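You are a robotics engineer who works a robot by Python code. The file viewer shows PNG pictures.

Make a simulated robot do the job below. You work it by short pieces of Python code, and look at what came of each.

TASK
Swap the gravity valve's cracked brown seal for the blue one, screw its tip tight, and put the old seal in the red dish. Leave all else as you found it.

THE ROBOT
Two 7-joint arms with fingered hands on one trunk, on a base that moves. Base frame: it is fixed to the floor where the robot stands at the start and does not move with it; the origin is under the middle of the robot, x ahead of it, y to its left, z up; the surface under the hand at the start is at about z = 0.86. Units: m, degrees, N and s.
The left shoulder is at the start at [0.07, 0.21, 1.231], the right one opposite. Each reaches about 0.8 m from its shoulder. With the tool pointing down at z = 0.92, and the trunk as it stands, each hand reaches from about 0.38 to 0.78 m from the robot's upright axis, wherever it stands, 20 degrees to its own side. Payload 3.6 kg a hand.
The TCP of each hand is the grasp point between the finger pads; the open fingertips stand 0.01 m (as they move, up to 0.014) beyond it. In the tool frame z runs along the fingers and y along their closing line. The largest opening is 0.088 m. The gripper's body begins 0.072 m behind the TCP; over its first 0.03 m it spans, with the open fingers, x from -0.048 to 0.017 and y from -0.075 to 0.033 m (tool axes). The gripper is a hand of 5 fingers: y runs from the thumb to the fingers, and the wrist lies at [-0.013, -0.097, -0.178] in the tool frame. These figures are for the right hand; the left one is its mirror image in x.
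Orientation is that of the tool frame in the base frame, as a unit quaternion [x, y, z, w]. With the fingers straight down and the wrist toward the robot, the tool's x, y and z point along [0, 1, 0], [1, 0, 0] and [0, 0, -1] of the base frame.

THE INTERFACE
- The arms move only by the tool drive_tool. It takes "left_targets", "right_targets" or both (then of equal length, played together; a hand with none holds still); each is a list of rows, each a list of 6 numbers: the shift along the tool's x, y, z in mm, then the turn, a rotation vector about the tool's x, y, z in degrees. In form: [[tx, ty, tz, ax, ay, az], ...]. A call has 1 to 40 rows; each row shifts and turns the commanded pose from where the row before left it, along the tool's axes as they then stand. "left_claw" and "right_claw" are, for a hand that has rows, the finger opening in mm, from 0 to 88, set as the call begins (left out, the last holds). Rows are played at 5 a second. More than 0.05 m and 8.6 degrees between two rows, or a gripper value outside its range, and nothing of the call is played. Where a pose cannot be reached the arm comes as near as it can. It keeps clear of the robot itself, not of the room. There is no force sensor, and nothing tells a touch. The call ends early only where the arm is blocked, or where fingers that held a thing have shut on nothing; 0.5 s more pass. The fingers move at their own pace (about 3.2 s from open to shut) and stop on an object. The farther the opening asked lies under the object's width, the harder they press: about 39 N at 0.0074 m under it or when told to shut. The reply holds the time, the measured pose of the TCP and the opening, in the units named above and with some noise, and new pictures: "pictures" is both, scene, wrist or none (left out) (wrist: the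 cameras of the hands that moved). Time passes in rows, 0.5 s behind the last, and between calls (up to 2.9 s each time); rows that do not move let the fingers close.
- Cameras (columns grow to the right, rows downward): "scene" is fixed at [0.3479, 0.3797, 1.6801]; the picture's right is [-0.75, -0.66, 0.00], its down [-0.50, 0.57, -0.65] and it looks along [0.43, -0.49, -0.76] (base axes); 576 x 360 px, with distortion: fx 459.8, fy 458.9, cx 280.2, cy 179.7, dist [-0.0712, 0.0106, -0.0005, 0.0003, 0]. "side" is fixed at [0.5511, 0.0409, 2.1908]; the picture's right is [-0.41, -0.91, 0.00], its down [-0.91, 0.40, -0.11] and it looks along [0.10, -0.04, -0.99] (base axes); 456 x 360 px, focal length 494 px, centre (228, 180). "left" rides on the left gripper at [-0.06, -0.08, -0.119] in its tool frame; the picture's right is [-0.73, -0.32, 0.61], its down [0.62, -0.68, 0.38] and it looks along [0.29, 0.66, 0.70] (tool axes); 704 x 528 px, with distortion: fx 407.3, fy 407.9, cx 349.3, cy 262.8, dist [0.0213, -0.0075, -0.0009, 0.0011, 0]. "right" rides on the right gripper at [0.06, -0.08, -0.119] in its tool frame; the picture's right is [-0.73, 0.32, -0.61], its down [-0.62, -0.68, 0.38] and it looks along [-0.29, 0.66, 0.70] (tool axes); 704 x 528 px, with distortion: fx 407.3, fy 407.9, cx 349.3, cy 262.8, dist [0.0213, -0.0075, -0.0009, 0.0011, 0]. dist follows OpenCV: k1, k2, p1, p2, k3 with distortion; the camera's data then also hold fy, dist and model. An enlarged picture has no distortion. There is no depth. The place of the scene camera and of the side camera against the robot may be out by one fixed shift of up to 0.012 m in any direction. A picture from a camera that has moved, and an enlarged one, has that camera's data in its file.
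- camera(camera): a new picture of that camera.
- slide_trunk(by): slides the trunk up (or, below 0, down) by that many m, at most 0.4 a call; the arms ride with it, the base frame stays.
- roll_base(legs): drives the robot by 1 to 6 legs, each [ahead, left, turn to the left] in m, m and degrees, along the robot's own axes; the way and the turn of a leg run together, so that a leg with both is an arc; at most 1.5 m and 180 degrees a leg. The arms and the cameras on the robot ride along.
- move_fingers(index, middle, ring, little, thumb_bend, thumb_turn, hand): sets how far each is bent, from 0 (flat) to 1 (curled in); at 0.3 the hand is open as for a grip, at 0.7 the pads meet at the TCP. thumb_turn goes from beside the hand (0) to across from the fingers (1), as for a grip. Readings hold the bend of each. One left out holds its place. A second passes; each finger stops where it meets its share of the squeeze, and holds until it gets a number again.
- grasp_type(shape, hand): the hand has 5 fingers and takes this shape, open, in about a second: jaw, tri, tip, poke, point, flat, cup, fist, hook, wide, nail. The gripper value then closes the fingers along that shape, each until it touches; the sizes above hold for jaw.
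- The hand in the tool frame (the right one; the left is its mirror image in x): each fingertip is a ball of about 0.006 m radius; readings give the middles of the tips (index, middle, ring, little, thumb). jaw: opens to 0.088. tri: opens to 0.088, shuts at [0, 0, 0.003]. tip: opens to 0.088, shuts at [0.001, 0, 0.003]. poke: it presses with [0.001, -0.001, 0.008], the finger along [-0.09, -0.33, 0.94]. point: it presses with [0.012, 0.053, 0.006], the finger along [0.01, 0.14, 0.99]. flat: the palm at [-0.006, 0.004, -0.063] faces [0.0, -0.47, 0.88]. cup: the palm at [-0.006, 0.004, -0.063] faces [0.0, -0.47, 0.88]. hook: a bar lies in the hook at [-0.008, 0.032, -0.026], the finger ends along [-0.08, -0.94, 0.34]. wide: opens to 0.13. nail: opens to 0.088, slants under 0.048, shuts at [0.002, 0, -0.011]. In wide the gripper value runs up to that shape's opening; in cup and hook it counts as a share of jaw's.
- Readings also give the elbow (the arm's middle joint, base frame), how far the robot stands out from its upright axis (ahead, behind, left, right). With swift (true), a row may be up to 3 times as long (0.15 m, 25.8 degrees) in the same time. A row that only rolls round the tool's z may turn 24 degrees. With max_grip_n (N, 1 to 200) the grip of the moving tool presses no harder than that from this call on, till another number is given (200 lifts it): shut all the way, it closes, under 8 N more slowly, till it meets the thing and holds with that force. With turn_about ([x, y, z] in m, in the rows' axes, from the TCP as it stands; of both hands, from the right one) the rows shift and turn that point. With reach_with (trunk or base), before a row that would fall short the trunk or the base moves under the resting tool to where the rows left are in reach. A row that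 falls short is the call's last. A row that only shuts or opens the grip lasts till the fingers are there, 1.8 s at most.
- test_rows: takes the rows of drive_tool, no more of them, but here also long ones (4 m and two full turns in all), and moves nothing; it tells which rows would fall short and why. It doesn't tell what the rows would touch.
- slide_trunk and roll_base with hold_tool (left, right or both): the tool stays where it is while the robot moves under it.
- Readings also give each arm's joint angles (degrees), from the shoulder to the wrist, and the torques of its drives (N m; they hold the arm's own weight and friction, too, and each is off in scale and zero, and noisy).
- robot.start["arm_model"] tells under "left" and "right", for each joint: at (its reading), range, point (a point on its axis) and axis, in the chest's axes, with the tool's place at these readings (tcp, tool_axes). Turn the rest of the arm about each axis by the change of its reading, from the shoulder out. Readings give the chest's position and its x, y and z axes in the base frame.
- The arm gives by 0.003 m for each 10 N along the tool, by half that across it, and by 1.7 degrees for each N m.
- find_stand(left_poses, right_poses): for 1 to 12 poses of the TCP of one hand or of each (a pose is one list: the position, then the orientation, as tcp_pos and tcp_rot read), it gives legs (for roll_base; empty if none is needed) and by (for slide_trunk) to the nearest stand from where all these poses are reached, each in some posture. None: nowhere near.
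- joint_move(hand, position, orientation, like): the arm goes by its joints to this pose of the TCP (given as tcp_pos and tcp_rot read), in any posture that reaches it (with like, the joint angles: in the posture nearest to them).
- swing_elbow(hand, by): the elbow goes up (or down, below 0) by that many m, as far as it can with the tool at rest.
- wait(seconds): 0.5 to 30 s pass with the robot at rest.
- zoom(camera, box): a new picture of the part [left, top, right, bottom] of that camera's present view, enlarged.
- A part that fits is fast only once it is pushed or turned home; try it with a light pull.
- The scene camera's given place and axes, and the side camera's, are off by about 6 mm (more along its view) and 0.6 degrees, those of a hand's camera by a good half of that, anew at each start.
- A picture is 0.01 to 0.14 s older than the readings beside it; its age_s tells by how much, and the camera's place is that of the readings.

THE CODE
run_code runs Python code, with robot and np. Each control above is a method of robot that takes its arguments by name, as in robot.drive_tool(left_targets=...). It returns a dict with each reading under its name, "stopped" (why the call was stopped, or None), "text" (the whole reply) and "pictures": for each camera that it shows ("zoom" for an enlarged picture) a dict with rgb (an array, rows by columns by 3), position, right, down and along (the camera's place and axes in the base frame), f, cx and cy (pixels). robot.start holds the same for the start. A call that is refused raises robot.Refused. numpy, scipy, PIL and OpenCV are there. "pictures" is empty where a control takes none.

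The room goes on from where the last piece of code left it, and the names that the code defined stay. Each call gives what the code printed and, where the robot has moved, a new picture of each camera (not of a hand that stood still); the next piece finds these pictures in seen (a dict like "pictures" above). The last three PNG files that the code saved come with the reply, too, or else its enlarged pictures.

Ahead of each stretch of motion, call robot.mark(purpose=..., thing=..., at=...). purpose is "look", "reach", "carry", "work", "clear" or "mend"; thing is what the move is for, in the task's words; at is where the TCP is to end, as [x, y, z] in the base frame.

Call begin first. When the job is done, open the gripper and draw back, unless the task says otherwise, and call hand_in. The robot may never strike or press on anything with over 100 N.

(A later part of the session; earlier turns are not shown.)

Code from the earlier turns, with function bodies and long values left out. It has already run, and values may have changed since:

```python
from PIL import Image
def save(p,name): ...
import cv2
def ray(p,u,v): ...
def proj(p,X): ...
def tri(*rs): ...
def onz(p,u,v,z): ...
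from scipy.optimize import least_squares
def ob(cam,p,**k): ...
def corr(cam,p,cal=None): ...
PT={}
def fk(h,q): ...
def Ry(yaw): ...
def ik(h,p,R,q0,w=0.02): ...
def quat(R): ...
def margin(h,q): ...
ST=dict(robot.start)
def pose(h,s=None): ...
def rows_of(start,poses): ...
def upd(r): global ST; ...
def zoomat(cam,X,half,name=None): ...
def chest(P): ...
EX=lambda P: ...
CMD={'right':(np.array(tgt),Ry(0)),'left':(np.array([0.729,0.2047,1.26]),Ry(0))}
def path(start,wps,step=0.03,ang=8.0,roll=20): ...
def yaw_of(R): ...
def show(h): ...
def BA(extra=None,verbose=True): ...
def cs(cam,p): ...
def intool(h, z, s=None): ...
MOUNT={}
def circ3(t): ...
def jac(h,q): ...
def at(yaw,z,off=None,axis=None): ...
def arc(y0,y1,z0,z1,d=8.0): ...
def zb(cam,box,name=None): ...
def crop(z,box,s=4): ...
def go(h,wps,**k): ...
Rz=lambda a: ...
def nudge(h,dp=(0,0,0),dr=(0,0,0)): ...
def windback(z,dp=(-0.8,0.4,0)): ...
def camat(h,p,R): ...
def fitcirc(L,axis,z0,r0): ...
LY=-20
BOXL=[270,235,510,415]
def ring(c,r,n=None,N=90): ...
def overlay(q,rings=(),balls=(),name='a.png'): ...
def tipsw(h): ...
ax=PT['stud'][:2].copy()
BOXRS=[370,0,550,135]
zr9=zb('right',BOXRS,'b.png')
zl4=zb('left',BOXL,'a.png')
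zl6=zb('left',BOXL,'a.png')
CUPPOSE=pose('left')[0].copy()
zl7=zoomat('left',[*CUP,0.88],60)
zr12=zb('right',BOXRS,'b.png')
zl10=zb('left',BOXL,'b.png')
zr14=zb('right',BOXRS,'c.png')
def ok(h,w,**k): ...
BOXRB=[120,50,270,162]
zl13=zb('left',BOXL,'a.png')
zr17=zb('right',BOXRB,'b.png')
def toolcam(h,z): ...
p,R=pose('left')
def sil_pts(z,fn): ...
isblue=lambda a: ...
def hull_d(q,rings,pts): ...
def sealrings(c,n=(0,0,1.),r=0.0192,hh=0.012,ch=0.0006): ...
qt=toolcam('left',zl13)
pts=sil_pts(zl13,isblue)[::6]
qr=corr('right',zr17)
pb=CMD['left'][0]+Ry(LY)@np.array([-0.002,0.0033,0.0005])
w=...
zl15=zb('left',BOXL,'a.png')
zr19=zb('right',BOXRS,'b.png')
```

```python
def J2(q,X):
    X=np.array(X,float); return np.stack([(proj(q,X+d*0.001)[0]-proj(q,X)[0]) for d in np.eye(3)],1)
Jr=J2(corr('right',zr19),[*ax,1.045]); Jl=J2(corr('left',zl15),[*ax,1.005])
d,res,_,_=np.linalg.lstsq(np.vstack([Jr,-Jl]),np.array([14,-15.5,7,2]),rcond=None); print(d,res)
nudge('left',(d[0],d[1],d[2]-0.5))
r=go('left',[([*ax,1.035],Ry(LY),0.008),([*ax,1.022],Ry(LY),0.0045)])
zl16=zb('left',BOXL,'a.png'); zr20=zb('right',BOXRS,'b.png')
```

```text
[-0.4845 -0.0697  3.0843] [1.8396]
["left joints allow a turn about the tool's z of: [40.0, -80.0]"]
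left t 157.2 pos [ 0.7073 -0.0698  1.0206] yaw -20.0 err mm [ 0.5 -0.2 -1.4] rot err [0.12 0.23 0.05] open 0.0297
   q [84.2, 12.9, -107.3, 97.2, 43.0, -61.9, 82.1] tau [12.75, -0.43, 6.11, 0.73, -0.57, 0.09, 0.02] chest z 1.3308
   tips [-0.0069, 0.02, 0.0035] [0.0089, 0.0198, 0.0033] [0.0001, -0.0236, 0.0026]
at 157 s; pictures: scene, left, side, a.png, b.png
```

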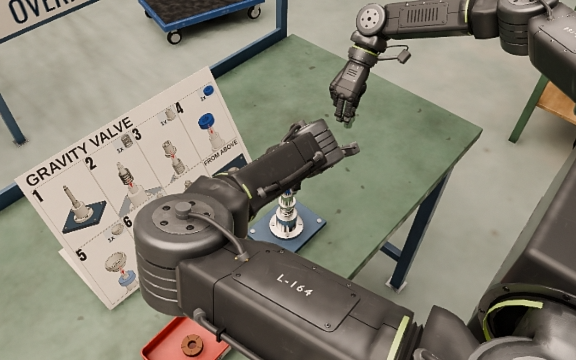

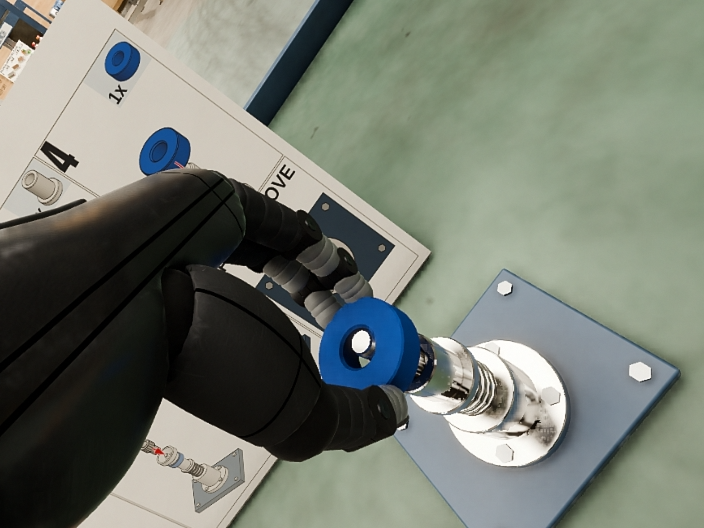

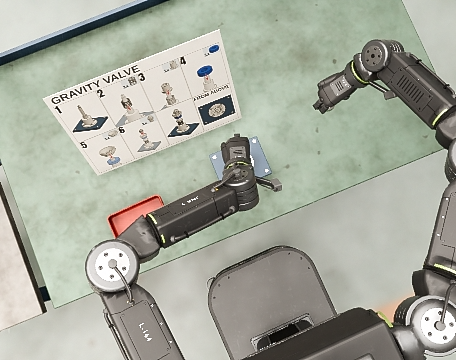

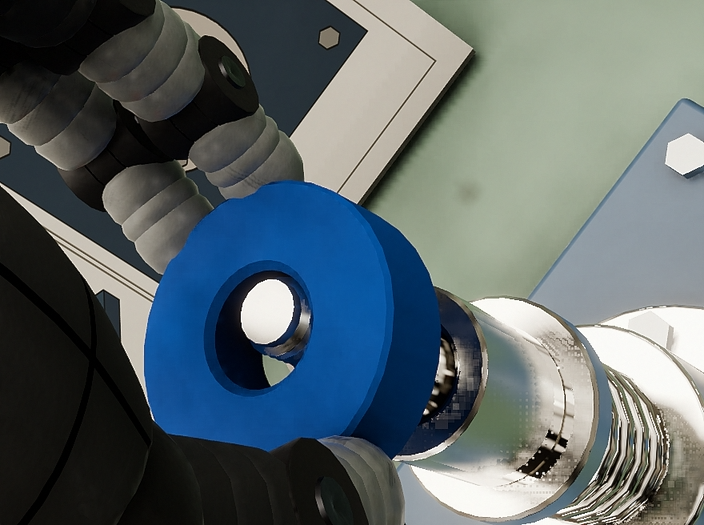

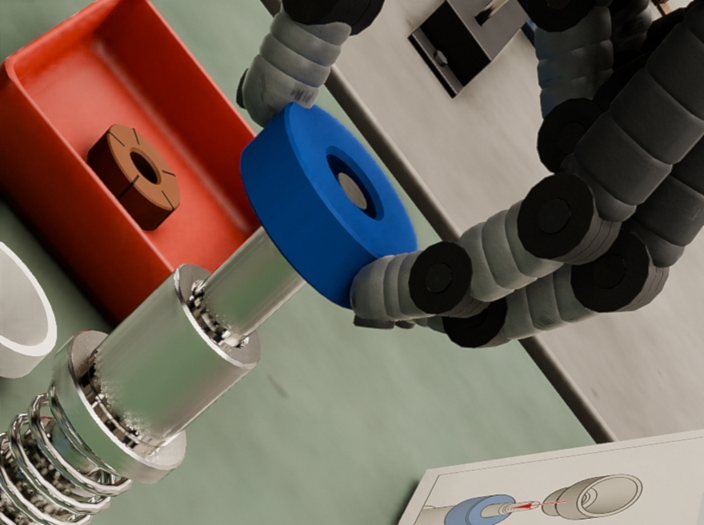

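```python
Jr=J2(corr('right',zr20),[*ax,1.022]); Jl=J2(corr('left',zl16),[*ax,1.022])
Image.fromarray(np.hstack([crop(zr20,(290,120,420,250),4),crop(zr19,(290,120,420,250),4),crop(zl16,(195,263,325,393),4)])).save('a.png')
d,res,_,_=np.linalg.lstsq(np.vstack([Jr,Jl]),np.array([354-352,181-190,258-268,328-312]),rcond=None); print('hole-stud',d,res)
print(Jr,Jl)
```

```text
hole-stud [-0.7489  2.1372  0.653 ] [0.5029]
[[ 3.3466  1.0705  4.2859]
 [ 4.3066 -1.4321 -3.9859]] [[-4.6004 -4.6517 -4.8299]
 [-4.5919  6.5744 -2.01  ]]
at 157 s; pictures: a.png
```

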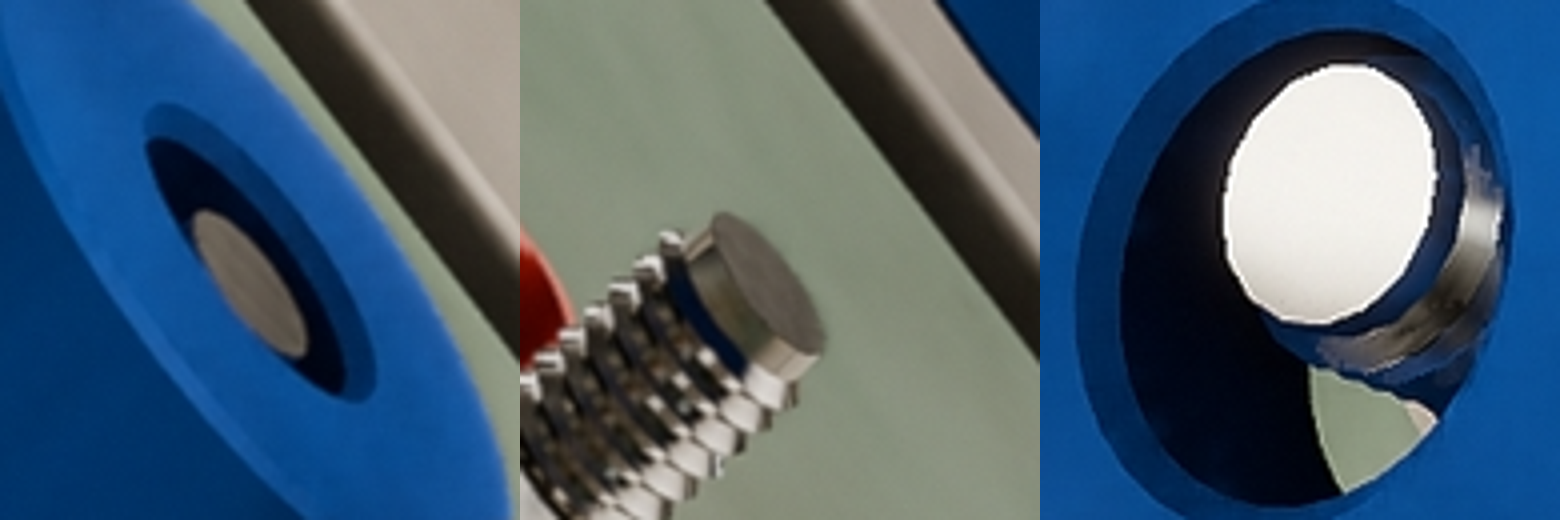

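```python
ps_=CMD['left'][0]+[0.0007,-0.0020,0]
r=go('left',[(ps_,Ry(LY)),(ps_,Ry(LY)),(ps_-[0,0,0.011],Ry(LY),0.003)])
zl17=zb('left',BOXL,'a.png'); zr21=zb('right',BOXRS,'b.png')
```

```text
["left joints allow a turn about the tool's z of: [40.0, -80.0]"]
left t 158.8 pos [ 0.7073 -0.0726  1.0091] yaw -20.0 err mm [-0.2 -1.  -1.9] rot err [0.12 0.23 0.05] open 0.0299
   q [83.6, 11.9, -108.6, 95.8, 42.1, -60.6, 83.1] tau [12.64, 0.03, 6.25, 0.83, -0.57, 0.13, 0.08] chest z 1.3308
   tips [-0.0082, 0.0196, 0.003] [0.0081, 0.0212, 0.0029] [0.0001, -0.0236, 0.0026]
at 159 s; pictures: scene, left, side, a.png, b.png
```

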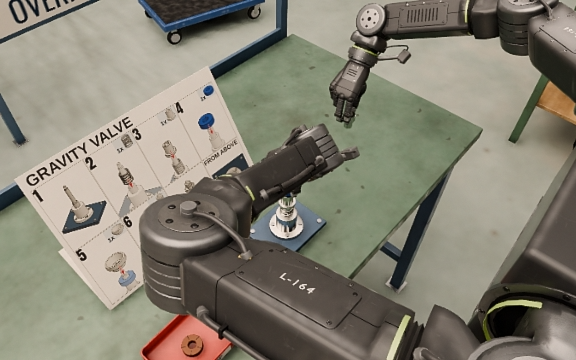

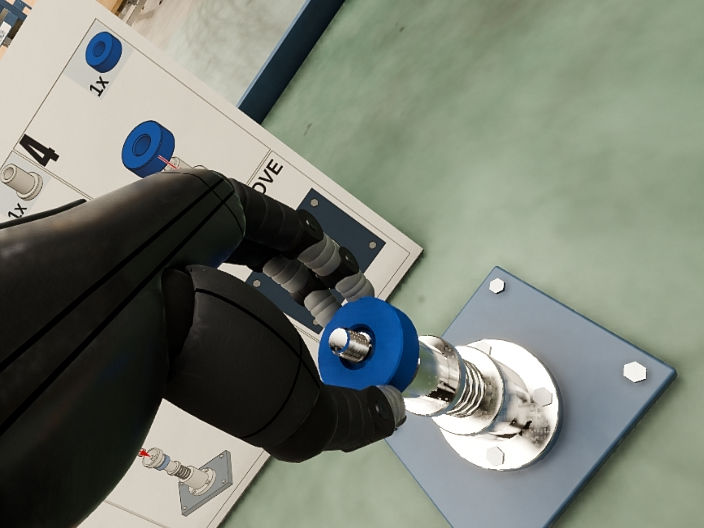

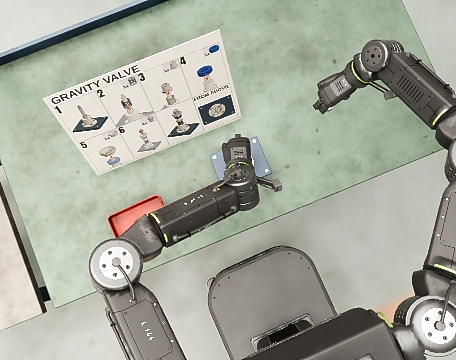

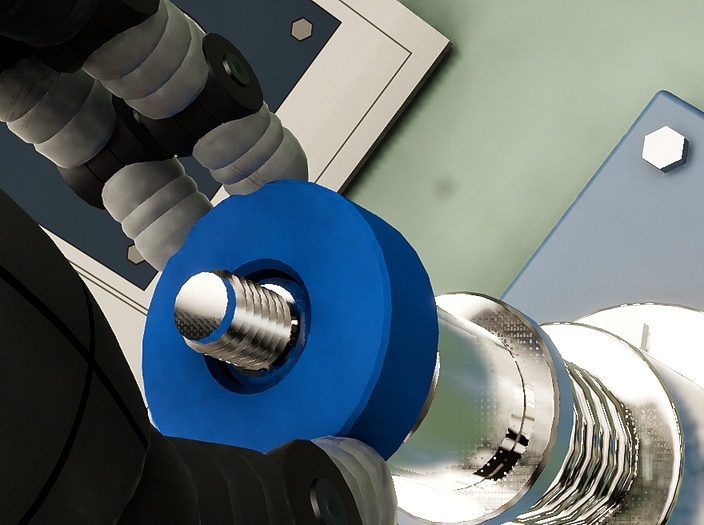

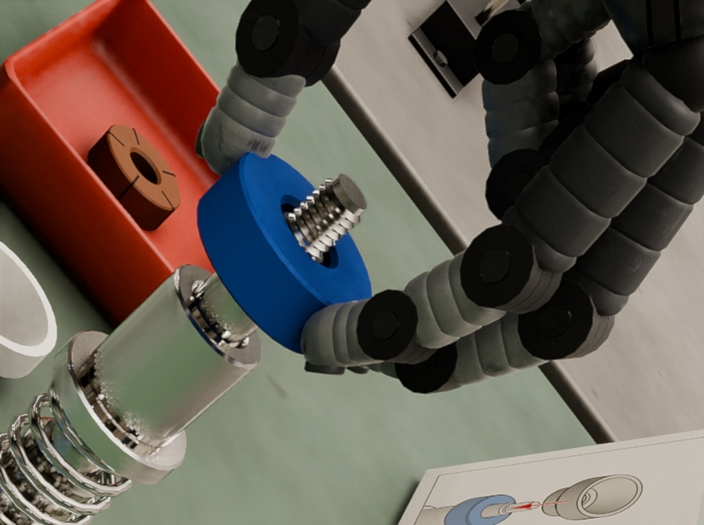

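```python
ps_=CMD['left'][0]-[0,0,0.0105]
r=go('left',[(ps_,Ry(LY),0.003)])
zl18=zb('left',BOXL,'a.png'); zr22=zb('right',BOXRS)
Image.fromarray(np.hstack([zr22['rgb'],(zr22['rgb']//2+zr12['rgb']//2)]).astype(np.uint8)).save('b.png')
overlay(corr('left',zl7),[ring([*CUPPOSE[:2],0.8817],0.024),ring([*CUPPOSE[:2],0.8817],0.020)],name='c.png')
```

```text
["left joints allow a turn about the tool's z of: [40.0, -80.0]"]
left t 160.0 pos [ 0.7086 -0.0713  0.9981] yaw -20.0 err mm [ 1.1  0.3 -2.4] rot err [0.12 0.23 0.05] open 0.0294
   q [82.4, 11.7, -109.0, 94.9, 40.9, -60.0, 83.3] tau [12.41, 0.2, 6.49, 1.45, -0.61, 0.05, 0.11] chest z 1.3308
   tips [-0.0082, 0.0196, 0.003] [0.008, 0.02, 0.0035] [0.0001, -0.0236, 0.0026]
at 160 s; pictures: scene, left, side, a.png, b.png, c.png
```

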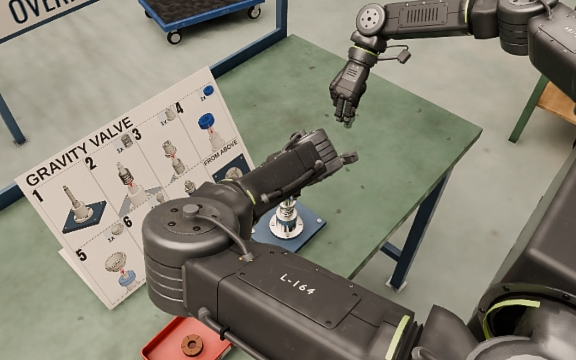

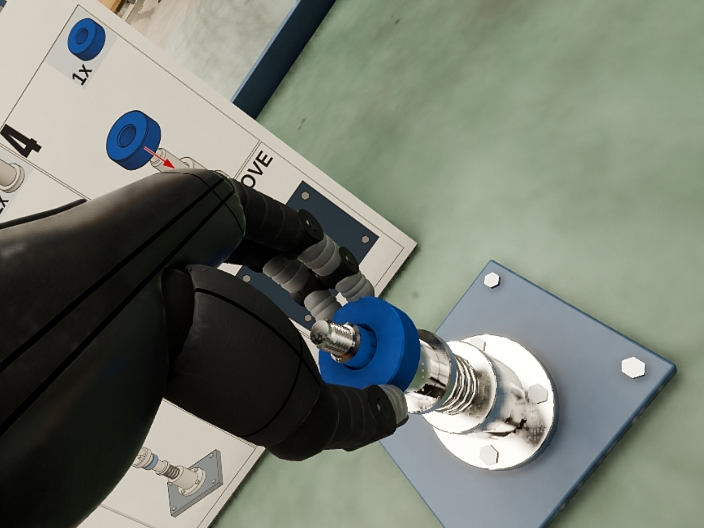

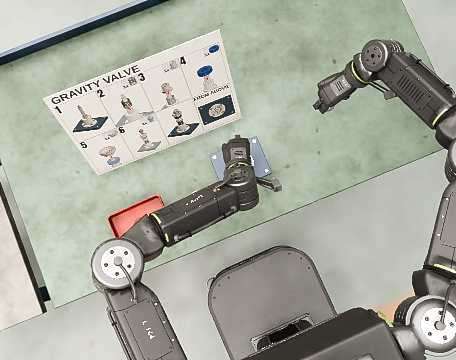

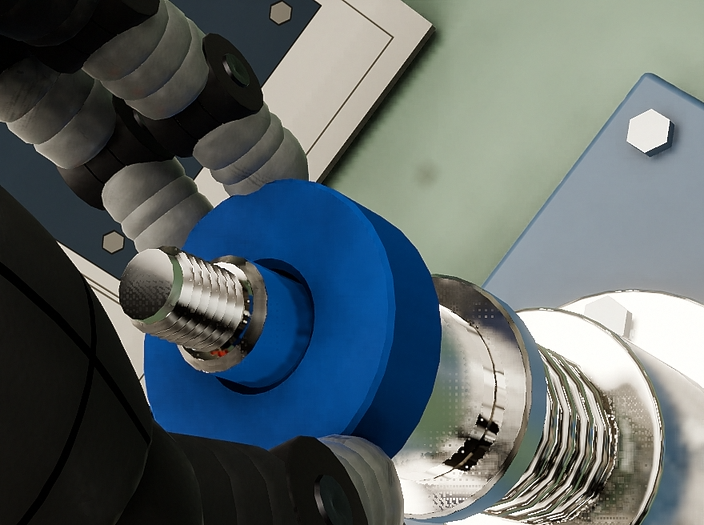

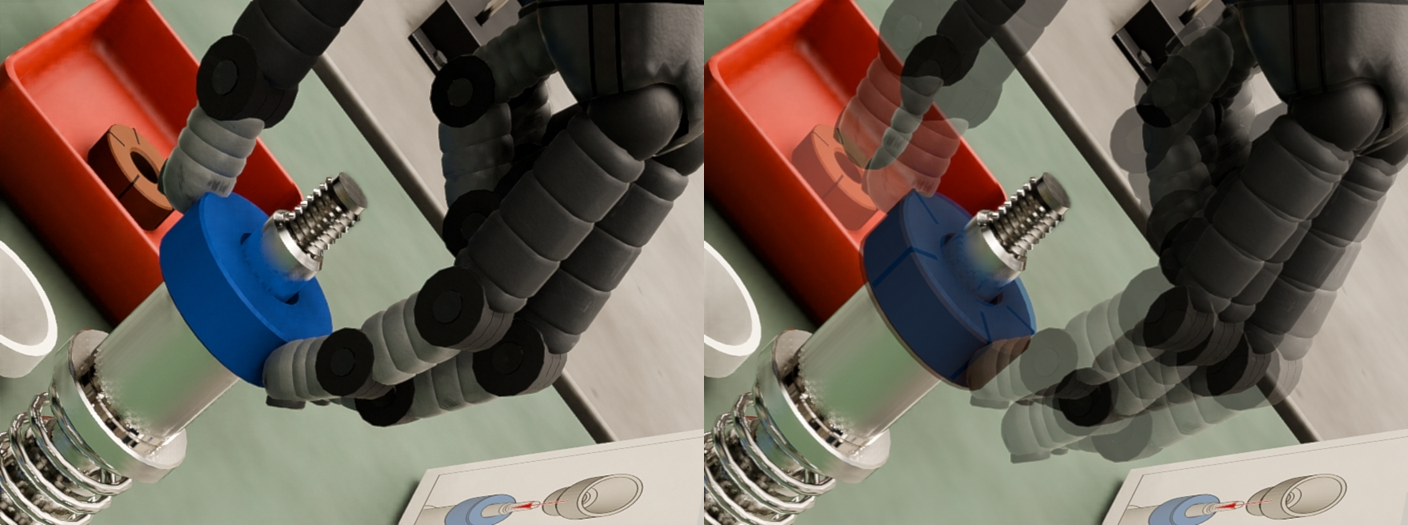

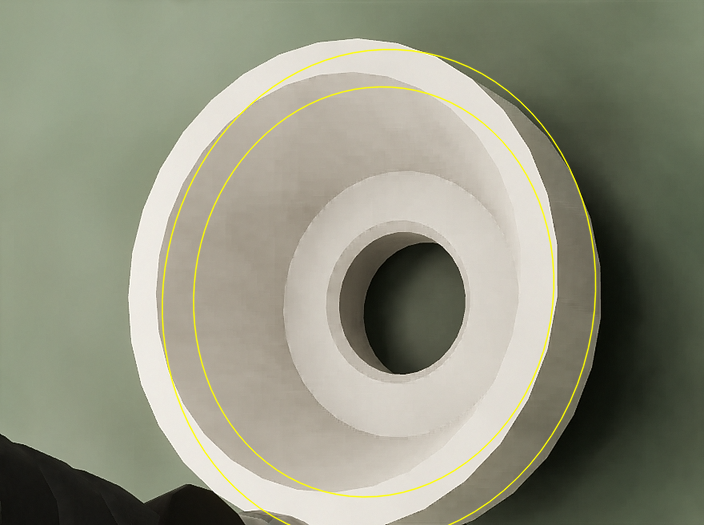

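```python
print(onz(corr('left',zl7),338,280,0.8817))
robot.mark(purpose='clear',thing="blue seal",at=[*ax,1.048])
ps_=CMD['left'][0]-[0,0,0.0008]
r=go('left',[(ps_,Ry(LY))]*5+[([*ps_[:2],1.048],Ry(LY),0.014)],claw=56)
zr23=zb('right',BOXRS,'b.png')
nudge('left',(0.3,0,-1.3))
robot.mark(purpose='reach',thing="valve's cup",at=[0.6655,0.0725,0.880])
CU=np.array([0.6655,0.0725])
w=[([0.695,-0.02,1.05],Ry(LY),0.028),([0.675,0.05,0.99],Ry(LY),0.035),([*CU,0.925],Ry(LY),0.03),([*CU,0.895],Ry(LY),0.015)]
ok('left',w)
r=go('left',w,claw=66)
zl19=zb('left',BOXL,'a.png')
qt=toolcam('left',zl19)
```

```text
[0.6647 0.074  0.8817]
["left joints allow a turn about the tool's z of: [40.0, -80.0]"]
left t 163.4 pos [ 0.7075 -0.0724  1.0468] yaw -20.0 err mm [ 0.  -0.8 -1.2] rot err [0.03 0.16 0.05] open 0.0576
   q [88.0, 13.0, -106.3, 98.9, 47.0, -63.1, 81.5] tau [13.36, -0.42, 6.81, 0.35, -0.49, 0.05, 0.05] chest z 1.3288
   tips [-0.0084, 0.0343, 0.0033] [0.0083, 0.0339, 0.0031] [-0.0002, -0.0347, 0.0027]
["left joints allow a turn about the tool's z of: [170.0, -130.0]"]
left t 165.8 pos [0.6671 0.0745 0.8951] yaw -20.0 err mm [1.6 2.  0.1] rot err [0.12 0.23 0.05] open 0.0674
   q [71.4, 33.8, -117.0, 104.9, 17.9, -50.1, 88.7] tau [10.77, 0.34, 5.49, 1.76, -0.57, 0.0, 0.08] chest z 1.3287
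   tips [-0.0079, 0.039, 0.0039] [0.0069, 0.0387, 0.0033] [-0.0004, -0.0403, 0.0029]
at 166 s; pictures: scene, left, side, b.png, a.png
```

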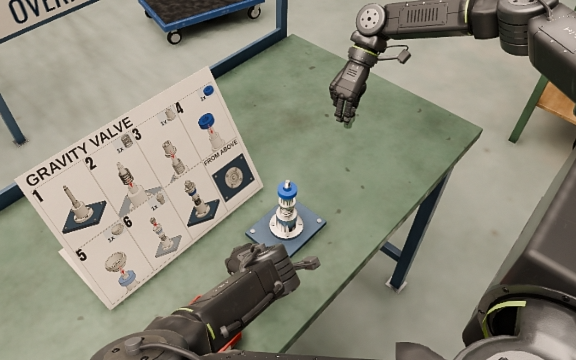

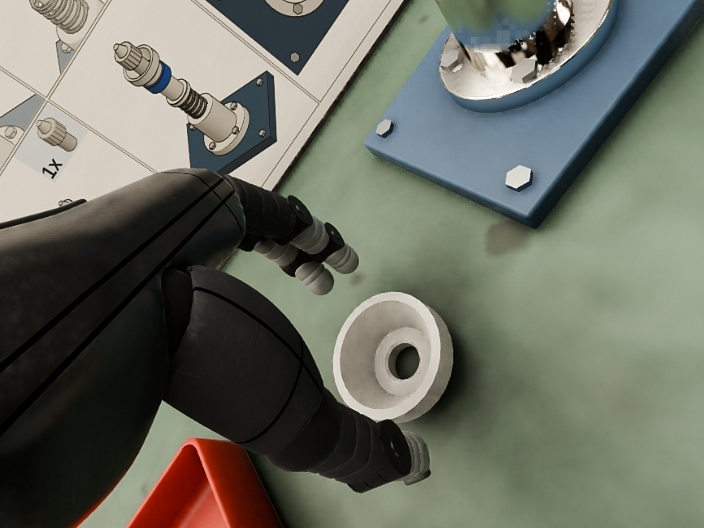

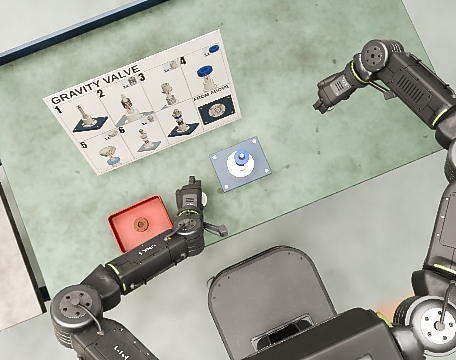

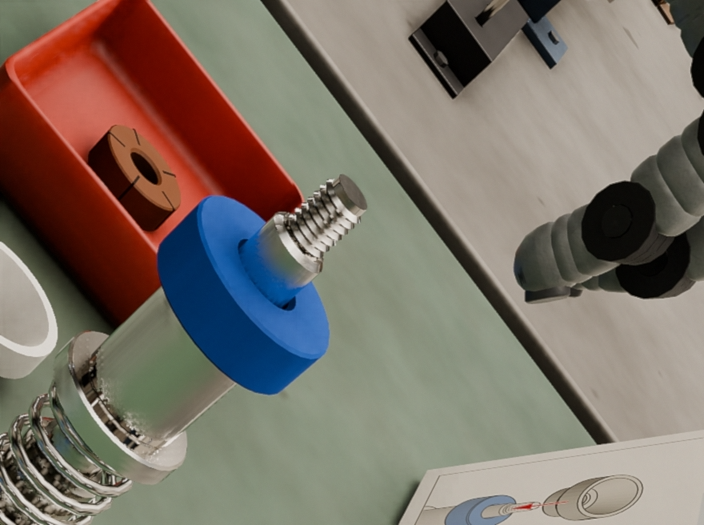

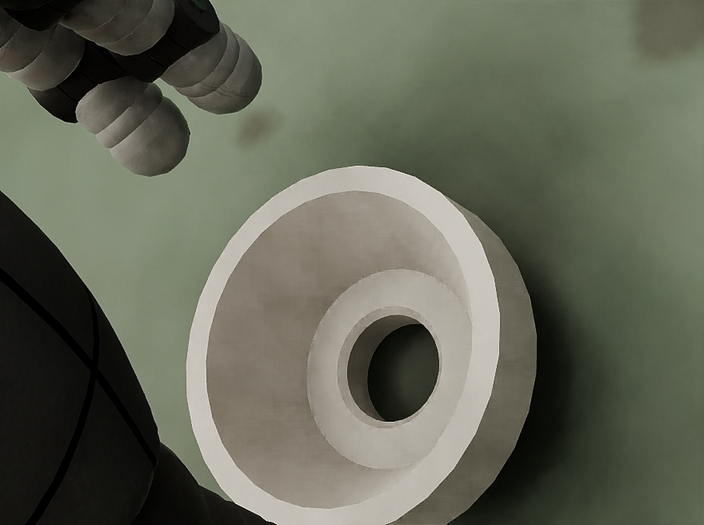

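```python
from scipy.ndimage import map_coordinates, gaussian_filter
def edgefit(q,model,x0,wins=(10,5,3),mask=None,thr=4):
    im=gaussian_filter(q['rgb'].astype(float),(0.8,0.8,0)); x=np.array(x0,float)
    for W in wins:
        E=[]
        for k,R_ in enumerate(model(x)):
            u=proj(q,R_); t=np.gradient(u,axis=0); t/=np.linalg.norm(t,axis=1)[:,None]; n=t[:,::-1]*[1,-1]
            s=np.arange(-W,W+.01,.25)
            for i in range(len(u)):
                if not(W<u[i,0]<im.shape[1]-W and W<u[i,1]<im.shape[0]-W) or (mask and not mask(k,u[i])): continue
                pp=u[i]+s[:,None]*n[i]; v=np.stack([map_coordinates(im[...,c],[pp[:,1],pp[:,0]],order=1) for c in range(3)],1)
                g=np.linalg.norm(v[4:]-v[:-4],axis=1); j=g.argmax()
                if g[j]>thr: E.append((k,i,pp[j+2],n[i]))
        def f(x):
            U=[proj(q,R_) for R_ in model(x)]; return np.array([(U[k][i]-p_)@n_ for k,i,p_,n_ in E])
        s_=least_squares(f,x,loss='cauchy',f_scale=0.7,x_scale=0.001); x=s_.x
    return x,np.median(np.abs(s_.fun)),len(E)
cupm=lambda x:[ring(x[:3],0.024),ring(x[:3],x[3])]
def cupfit(z,uv,zt):
    q=toolcam('left',z); return edgefit(q,cupm,[*onz(q,*uv,zt),0.0205])
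c19=cupfit(zl19,(338,345),0.013); c6=cupfit(zl6,(260,314),-0.002); c4=cupfit(zl4,(262,316),-0.002)
print(c19,c6,c4,(c19[0]-c6[0])*1000)
```

```text
(array([-0.0014, -0.0011,  0.0104,  0.0204]), np.float64(0.2783904578231137), 166) (array([ 0.0009,  0.0006, -0.0029,  0.0204]), np.float64(0.3005456152818121), 128) (array([ 0.0004,  0.0001, -0.0033,  0.0204]), np.float64(0.4366104345134783), 127) [-2.3768 -1.7579 13.3476 -0.0225]
at 166 s; pictures: none, as the robot has not moved
```

```python
pc=CMD['left'][0]+Ry(LY)@np.array([-0.0020,-0.0013,0.0138])
r=go('left',[(pc,Ry(LY),0.007)],claw=58)
r=go('left',[],claw=0,grip=8,post=1)
zl20=zb('left',BOXL); c20=cupfit(zl20,(262,316),-0.002); print(c20)
assert 0.036<ST['left_opening']<0.048 and np.linalg.norm(c20[0][:3]-c4[0][:3])<0.004
nudge('left',(1.2,1.2,0))
robot.mark(purpose='carry',thing="valve's cup",at=[*ax,1.0195])
w=[(pc+[0,0,0.016],Ry(LY),0.008),([0.672,0.055,0.99],Ry(LY),0.033),([0.69,0.0,1.05],Ry(LY),0.028),([0.704,-0.055,1.055],Ry(LY),0.02),([*ax,1.046],Ry(LY),0.008)]
ok('left',w)
r=go('left',w,post=1)
zl21=zb('left',BOXL,'a.png'); zr24=zb('right',BOXRS,'b.png')
```

```text
["left joints allow a turn about the tool's z of: [160.0, -130.0]"]
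left t 167.0 pos [0.6651 0.0714 0.8814] yaw -20.0 err mm [1.5 0.3 0.2] rot err [0.12 0.23 0.05] open 0.0601
   q [69.3, 32.9, -116.7, 102.9, 16.2, -49.6, 89.3] tau [10.47, 0.51, 5.37, 2.16, -0.49, -0.07, 0.08] chest z 1.3287
   tips [-0.0074, 0.035, 0.0045] [0.0071, 0.0345, 0.0031] [-0.0003, -0.036, 0.0024]
["left joints allow a turn about the tool's z of: [160.0, -130.0]"]
left t 168.9 pos [0.665  0.0713 0.8813] yaw -20.0 err mm [1.4 0.2 0.1] rot err [0.12 0.23 0.05] open 0.0402
   q [69.3, 32.9, -116.7, 102.9, 16.2, -49.6, 89.3] tau [11.39, 0.64, 5.43, 2.38, -0.54, -0.06, 0.06] chest z 1.3287
   tips [-0.0066, 0.0241, 0.0028] [0.0075, 0.0247, 0.0028] [-0.0004, -0.0291, 0.0024]
(array([0.0009, 0.0023, 0.0013, 0.0217]), np.float64(1.4757027487465701), 82)
Traceback (most recent call last):
  File "code61", line 6, in <module>
    assert 0.036<ST['left_opening']<0.048 and np.linalg.norm(c20[0][:3]-c4[0][:3])<0.004
           ^^^^^^^^^^^^^^^^^^^^^^^^^^^^^^^^^^^^^^^^^^^^^^^^^^^^^^^^^^^^^^^^^^^^^^^^^^^^^
AssertionError
at 169 s; pictures: scene, left, side, 278_zoom.png
```

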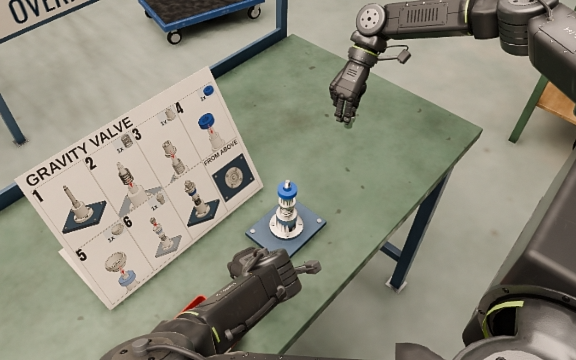

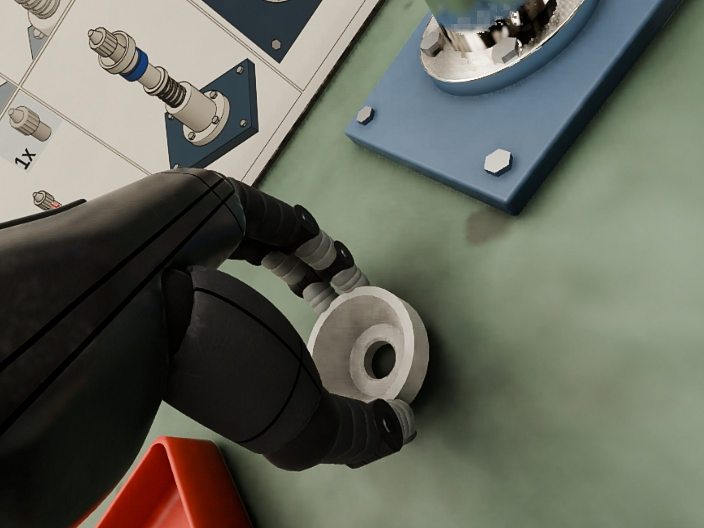

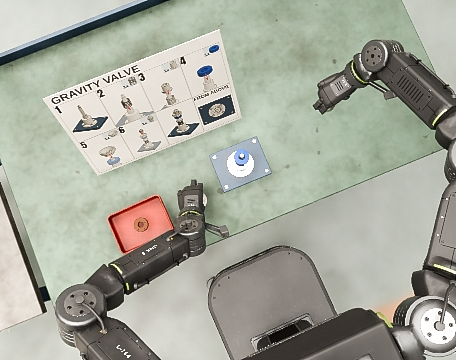

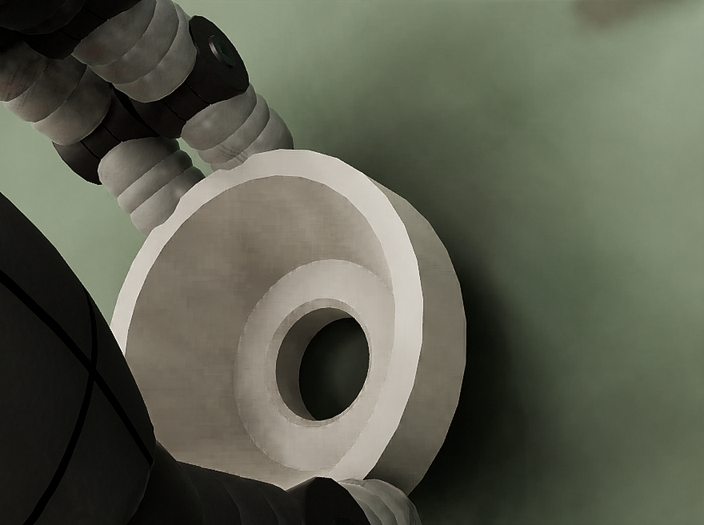

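```python
c20=cupfit(zl20,(263,333),-0.003); print(c20)
nudge('left',(1.2,0.8,0))
robot.mark(purpose='carry',thing="valve's cup",at=[*ax,1.0195])
dd=Ry(LY)@(c20[0][:3]-c4[0][:3]); a2=ax-dd[:2]; print(a2)
w=[(pc+[0,0,0.016],Ry(LY),0.008),([0.672,0.055,0.99],Ry(LY),0.033),([0.69,0.0,1.05],Ry(LY),0.028),([0.705,-0.055,1.055],Ry(LY),0.02),([*a2,1.046],Ry(LY),0.008)]
ok('left',w)
r=go('left',w,post=1)
zl21=zb('left',BOXL,'a.png'); zr24=zb('right',BOXRS,'b.png')
```

```text
(array([ 0.0016, -0.002 , -0.0034,  0.0204]), np.float64(0.2645976082132729), 127)
[ 0.7082 -0.0714]
["left joints allow a turn about the tool's z of: [40.0, -80.0]"]
left t 172.5 pos [ 0.7065 -0.0722  1.0458] yaw -20.0 err mm [-1.7 -0.8 -0.2] rot err [0.12 0.23 0.05] open 0.0393
   q [87.9, 12.7, -106.8, 98.6, 46.8, -62.8, 81.9] tau [13.27, -0.45, 6.13, 0.59, -0.46, 0.15, 0.08] chest z 1.3298
   tips [-0.0085, 0.0243, 0.0031] [0.0075, 0.0247, 0.0028] [-0.0008, -0.0288, 0.0033]
at 173 s; pictures: scene, left, side, a.png, b.png
```

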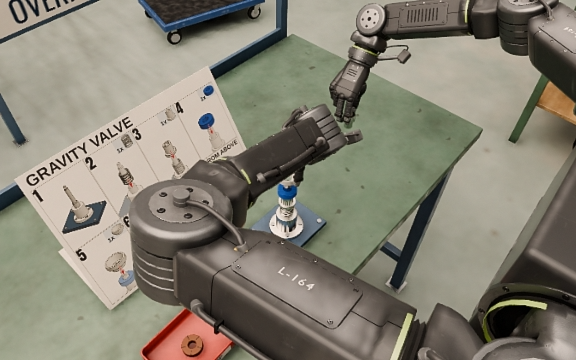

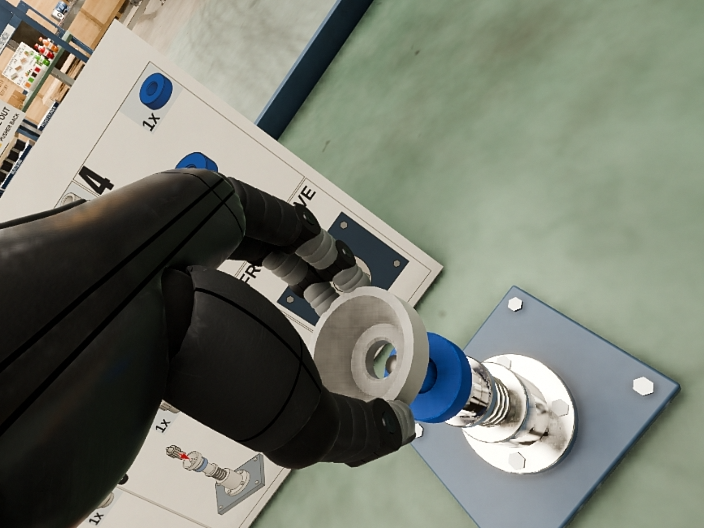

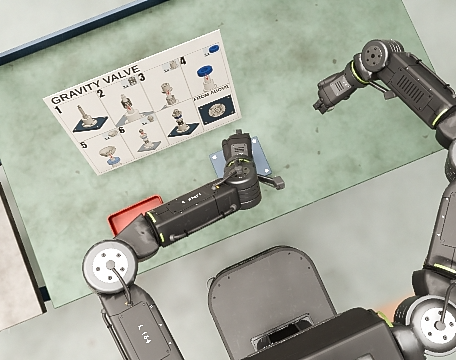

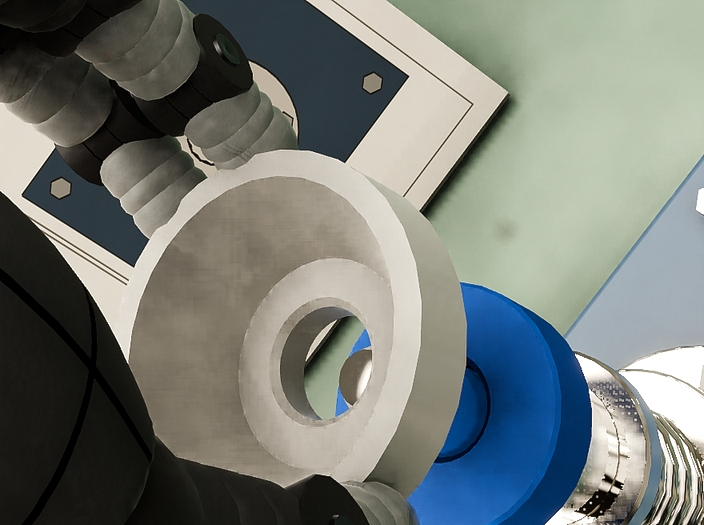

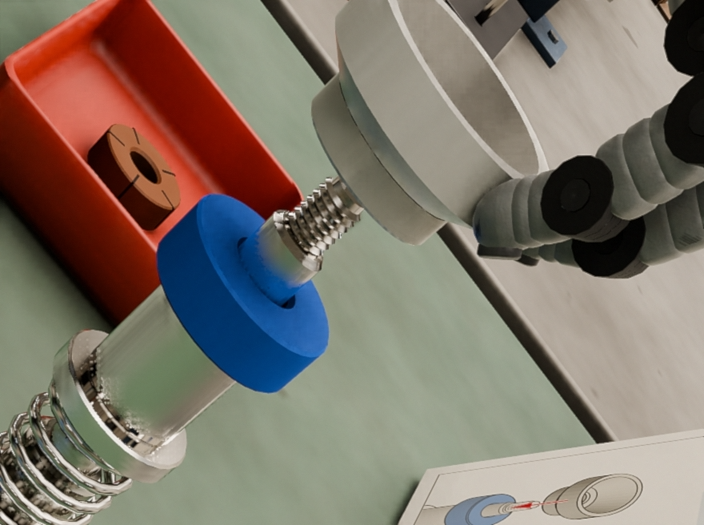

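```python
def nvec(a,b): n=np.array([a,b,1.]); return n/np.linalg.norm(n)
q=toolcam('left',zl20)
sh=edgefit(q,lambda x:[ring(x[:3],0.024),ring(x[:3],0.0204),ring(x[:3]+[0,0,x[3]],x[4]),ring(x[:3]+[0,0,x[3]],x[5])],[*c20[0][:3],0.0135,0.014,0.0088]); print(sh)
dz,rf,rh=sh[0][3:]
def cupt(x):
    n=nvec(x[3]*30,x[4]*30); return [ring(x[:3],0.024,n),ring(x[:3],0.0204,n),ring(x[:3]+n*dz,rf,n),ring(x[:3]+n*dz,rh,n)]
print(edgefit(q,cupt,[*c20[0][:3],0,0]))
q=toolcam('left',zl21); ct=edgefit(q,cupt,[*c20[0][:3],0,0]); print(ct,np.degrees(ct[0][3:]*30))
hole=ct[0][:3]+nvec(*(ct[0][3:]*30))*0.018; print('hole',hole)
sf=edgefit(q,lambda x:[ring(x[:3],0.0184),ring(x[:3]+[0,0,.0114],0.019)],onz(q,443,410,0.043),mask=lambda k,u:u[0]>480 and (k==0 or u[0]>530)); print('seal',sf)
print('stud',onz(q,364,378,0.0235))
overlay(q,cupt(ct[0])+[ring(sf[0],0.0184),ring(onz(q,364,378,0.0235),0.004)])
qr=corr('right',zr24); o=PT['stud']; print(proj(qr,o), 'boss bottom',onz(qr,366,176,1.028))
```

```text
(array([ 0.0016, -0.002 , -0.0035,  0.0144,  0.0136,  0.0083]), np.float64(0.3139763180219673), 280)
(array([ 0.0016, -0.002 , -0.0035,  0.    , -0.    ]), np.float64(0.2965593523351945), 278)
(array([ 0.0017, -0.002 , -0.003 , -0.0009,  0.0001]), np.float64(0.27286564917710343), 278) [-1.5796  0.2058]
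hole [ 0.0012 -0.0019  0.0149]
seal (array([0.0045, 0.0035, 0.0566]), np.float64(1.5423013666539727), 68)
stud [ 0.002  -0.0013  0.0235]
[[355.6063 180.5244]] boss bottom [ 0.7065 -0.0858  1.028 ]
at 173 s; pictures: a.png
```

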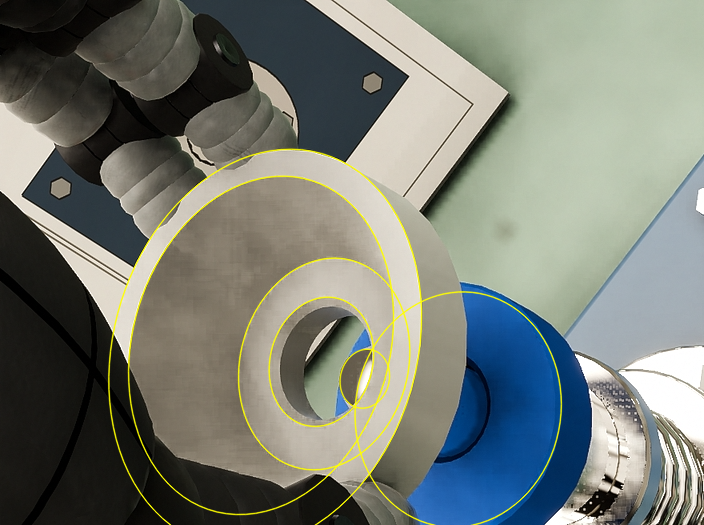

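```python
pc=CMD['left'][0]+Ry(LY)@np.array([0.0006,0.0004,0.015])
r=go('left',[(pc,Ry(LY),0.004)])
zl22=zb('left',BOXL,'a.png'); zr25=zb('right',BOXRS,'b.png')
```

```text
["left joints allow a turn about the tool's z of: [40.0, -80.0]"]
left t 173.7 pos [ 0.7089 -0.0723  1.0295] yaw -20.0 err mm [ 0.1 -1.3 -1.5] rot err [0.12 0.23 0.05] open 0.0393
   q [86.2, 12.2, -107.5, 97.1, 45.1, -61.8, 82.1] tau [12.71, -0.3, 6.24, 0.47, -0.62, 0.09, 0.02] chest z 1.3298
   tips [-0.0085, 0.0243, 0.0031] [0.0075, 0.0247, 0.0028] [-0.0008, -0.0288, 0.0033]
at 174 s; pictures: scene, left, side, a.png, b.png
```

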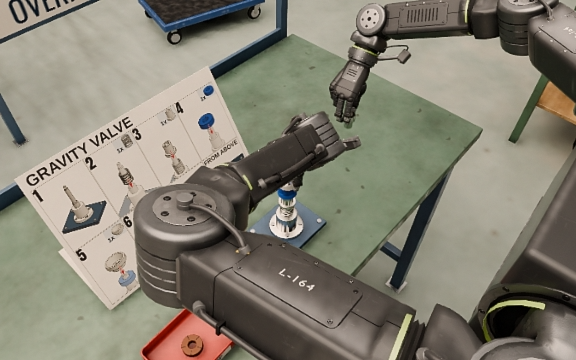

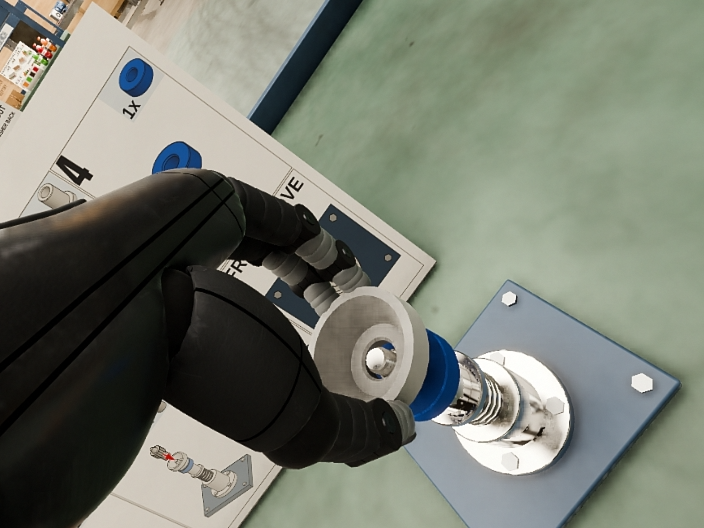

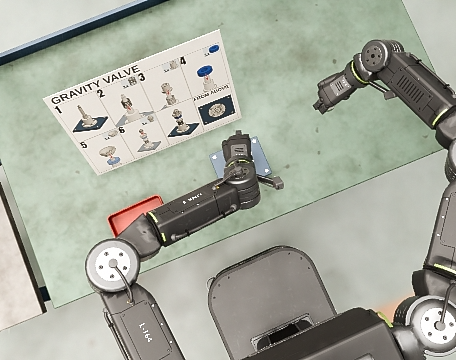

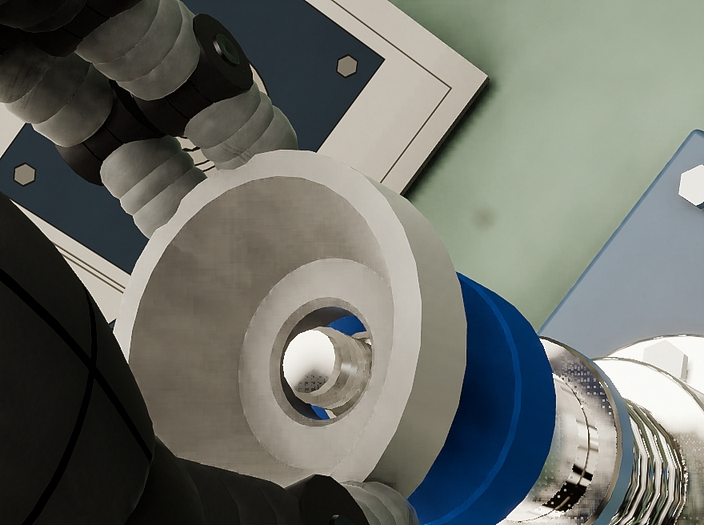

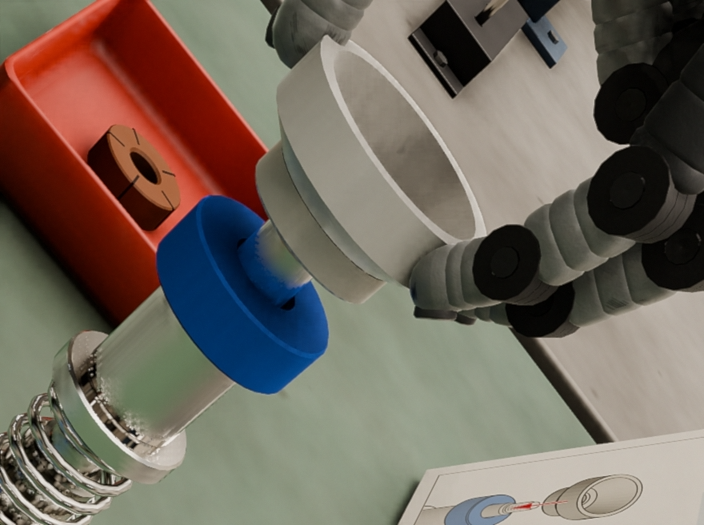

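```python
pc=CMD['left'][0]+Ry(LY)@np.array([0.0004,0.0,0.0124])
r=go('left',[(pc,Ry(LY),0.003)])
zl23=zb('left',BOXL,'a.png'); zr26=zb('right',BOXRS)
Image.fromarray(np.hstack([zr26['rgb'],(zr26['rgb']//2+zr9['rgb']//2)]).astype(np.uint8)).save('b.png')
```

```text
["left joints allow a turn about the tool's z of: [40.0, -80.0]"]
left t 174.9 pos [ 0.7074 -0.0723  1.0189] yaw -20.0 err mm [-1.6 -1.7  0.3] rot err [0.03 0.16 0.05] open 0.0393
   q [84.8, 12.1, -108.0, 96.4, 43.4, -61.1, 82.5] tau [11.61, 0.04, 4.79, 0.37, -0.42, -0.07, 0.04] chest z 1.3298
   tips [-0.0085, 0.0243, 0.0031] [0.0075, 0.0247, 0.0028] [-0.0008, -0.0288, 0.0033]
at 175 s; pictures: scene, left, side, a.png, b.png
```

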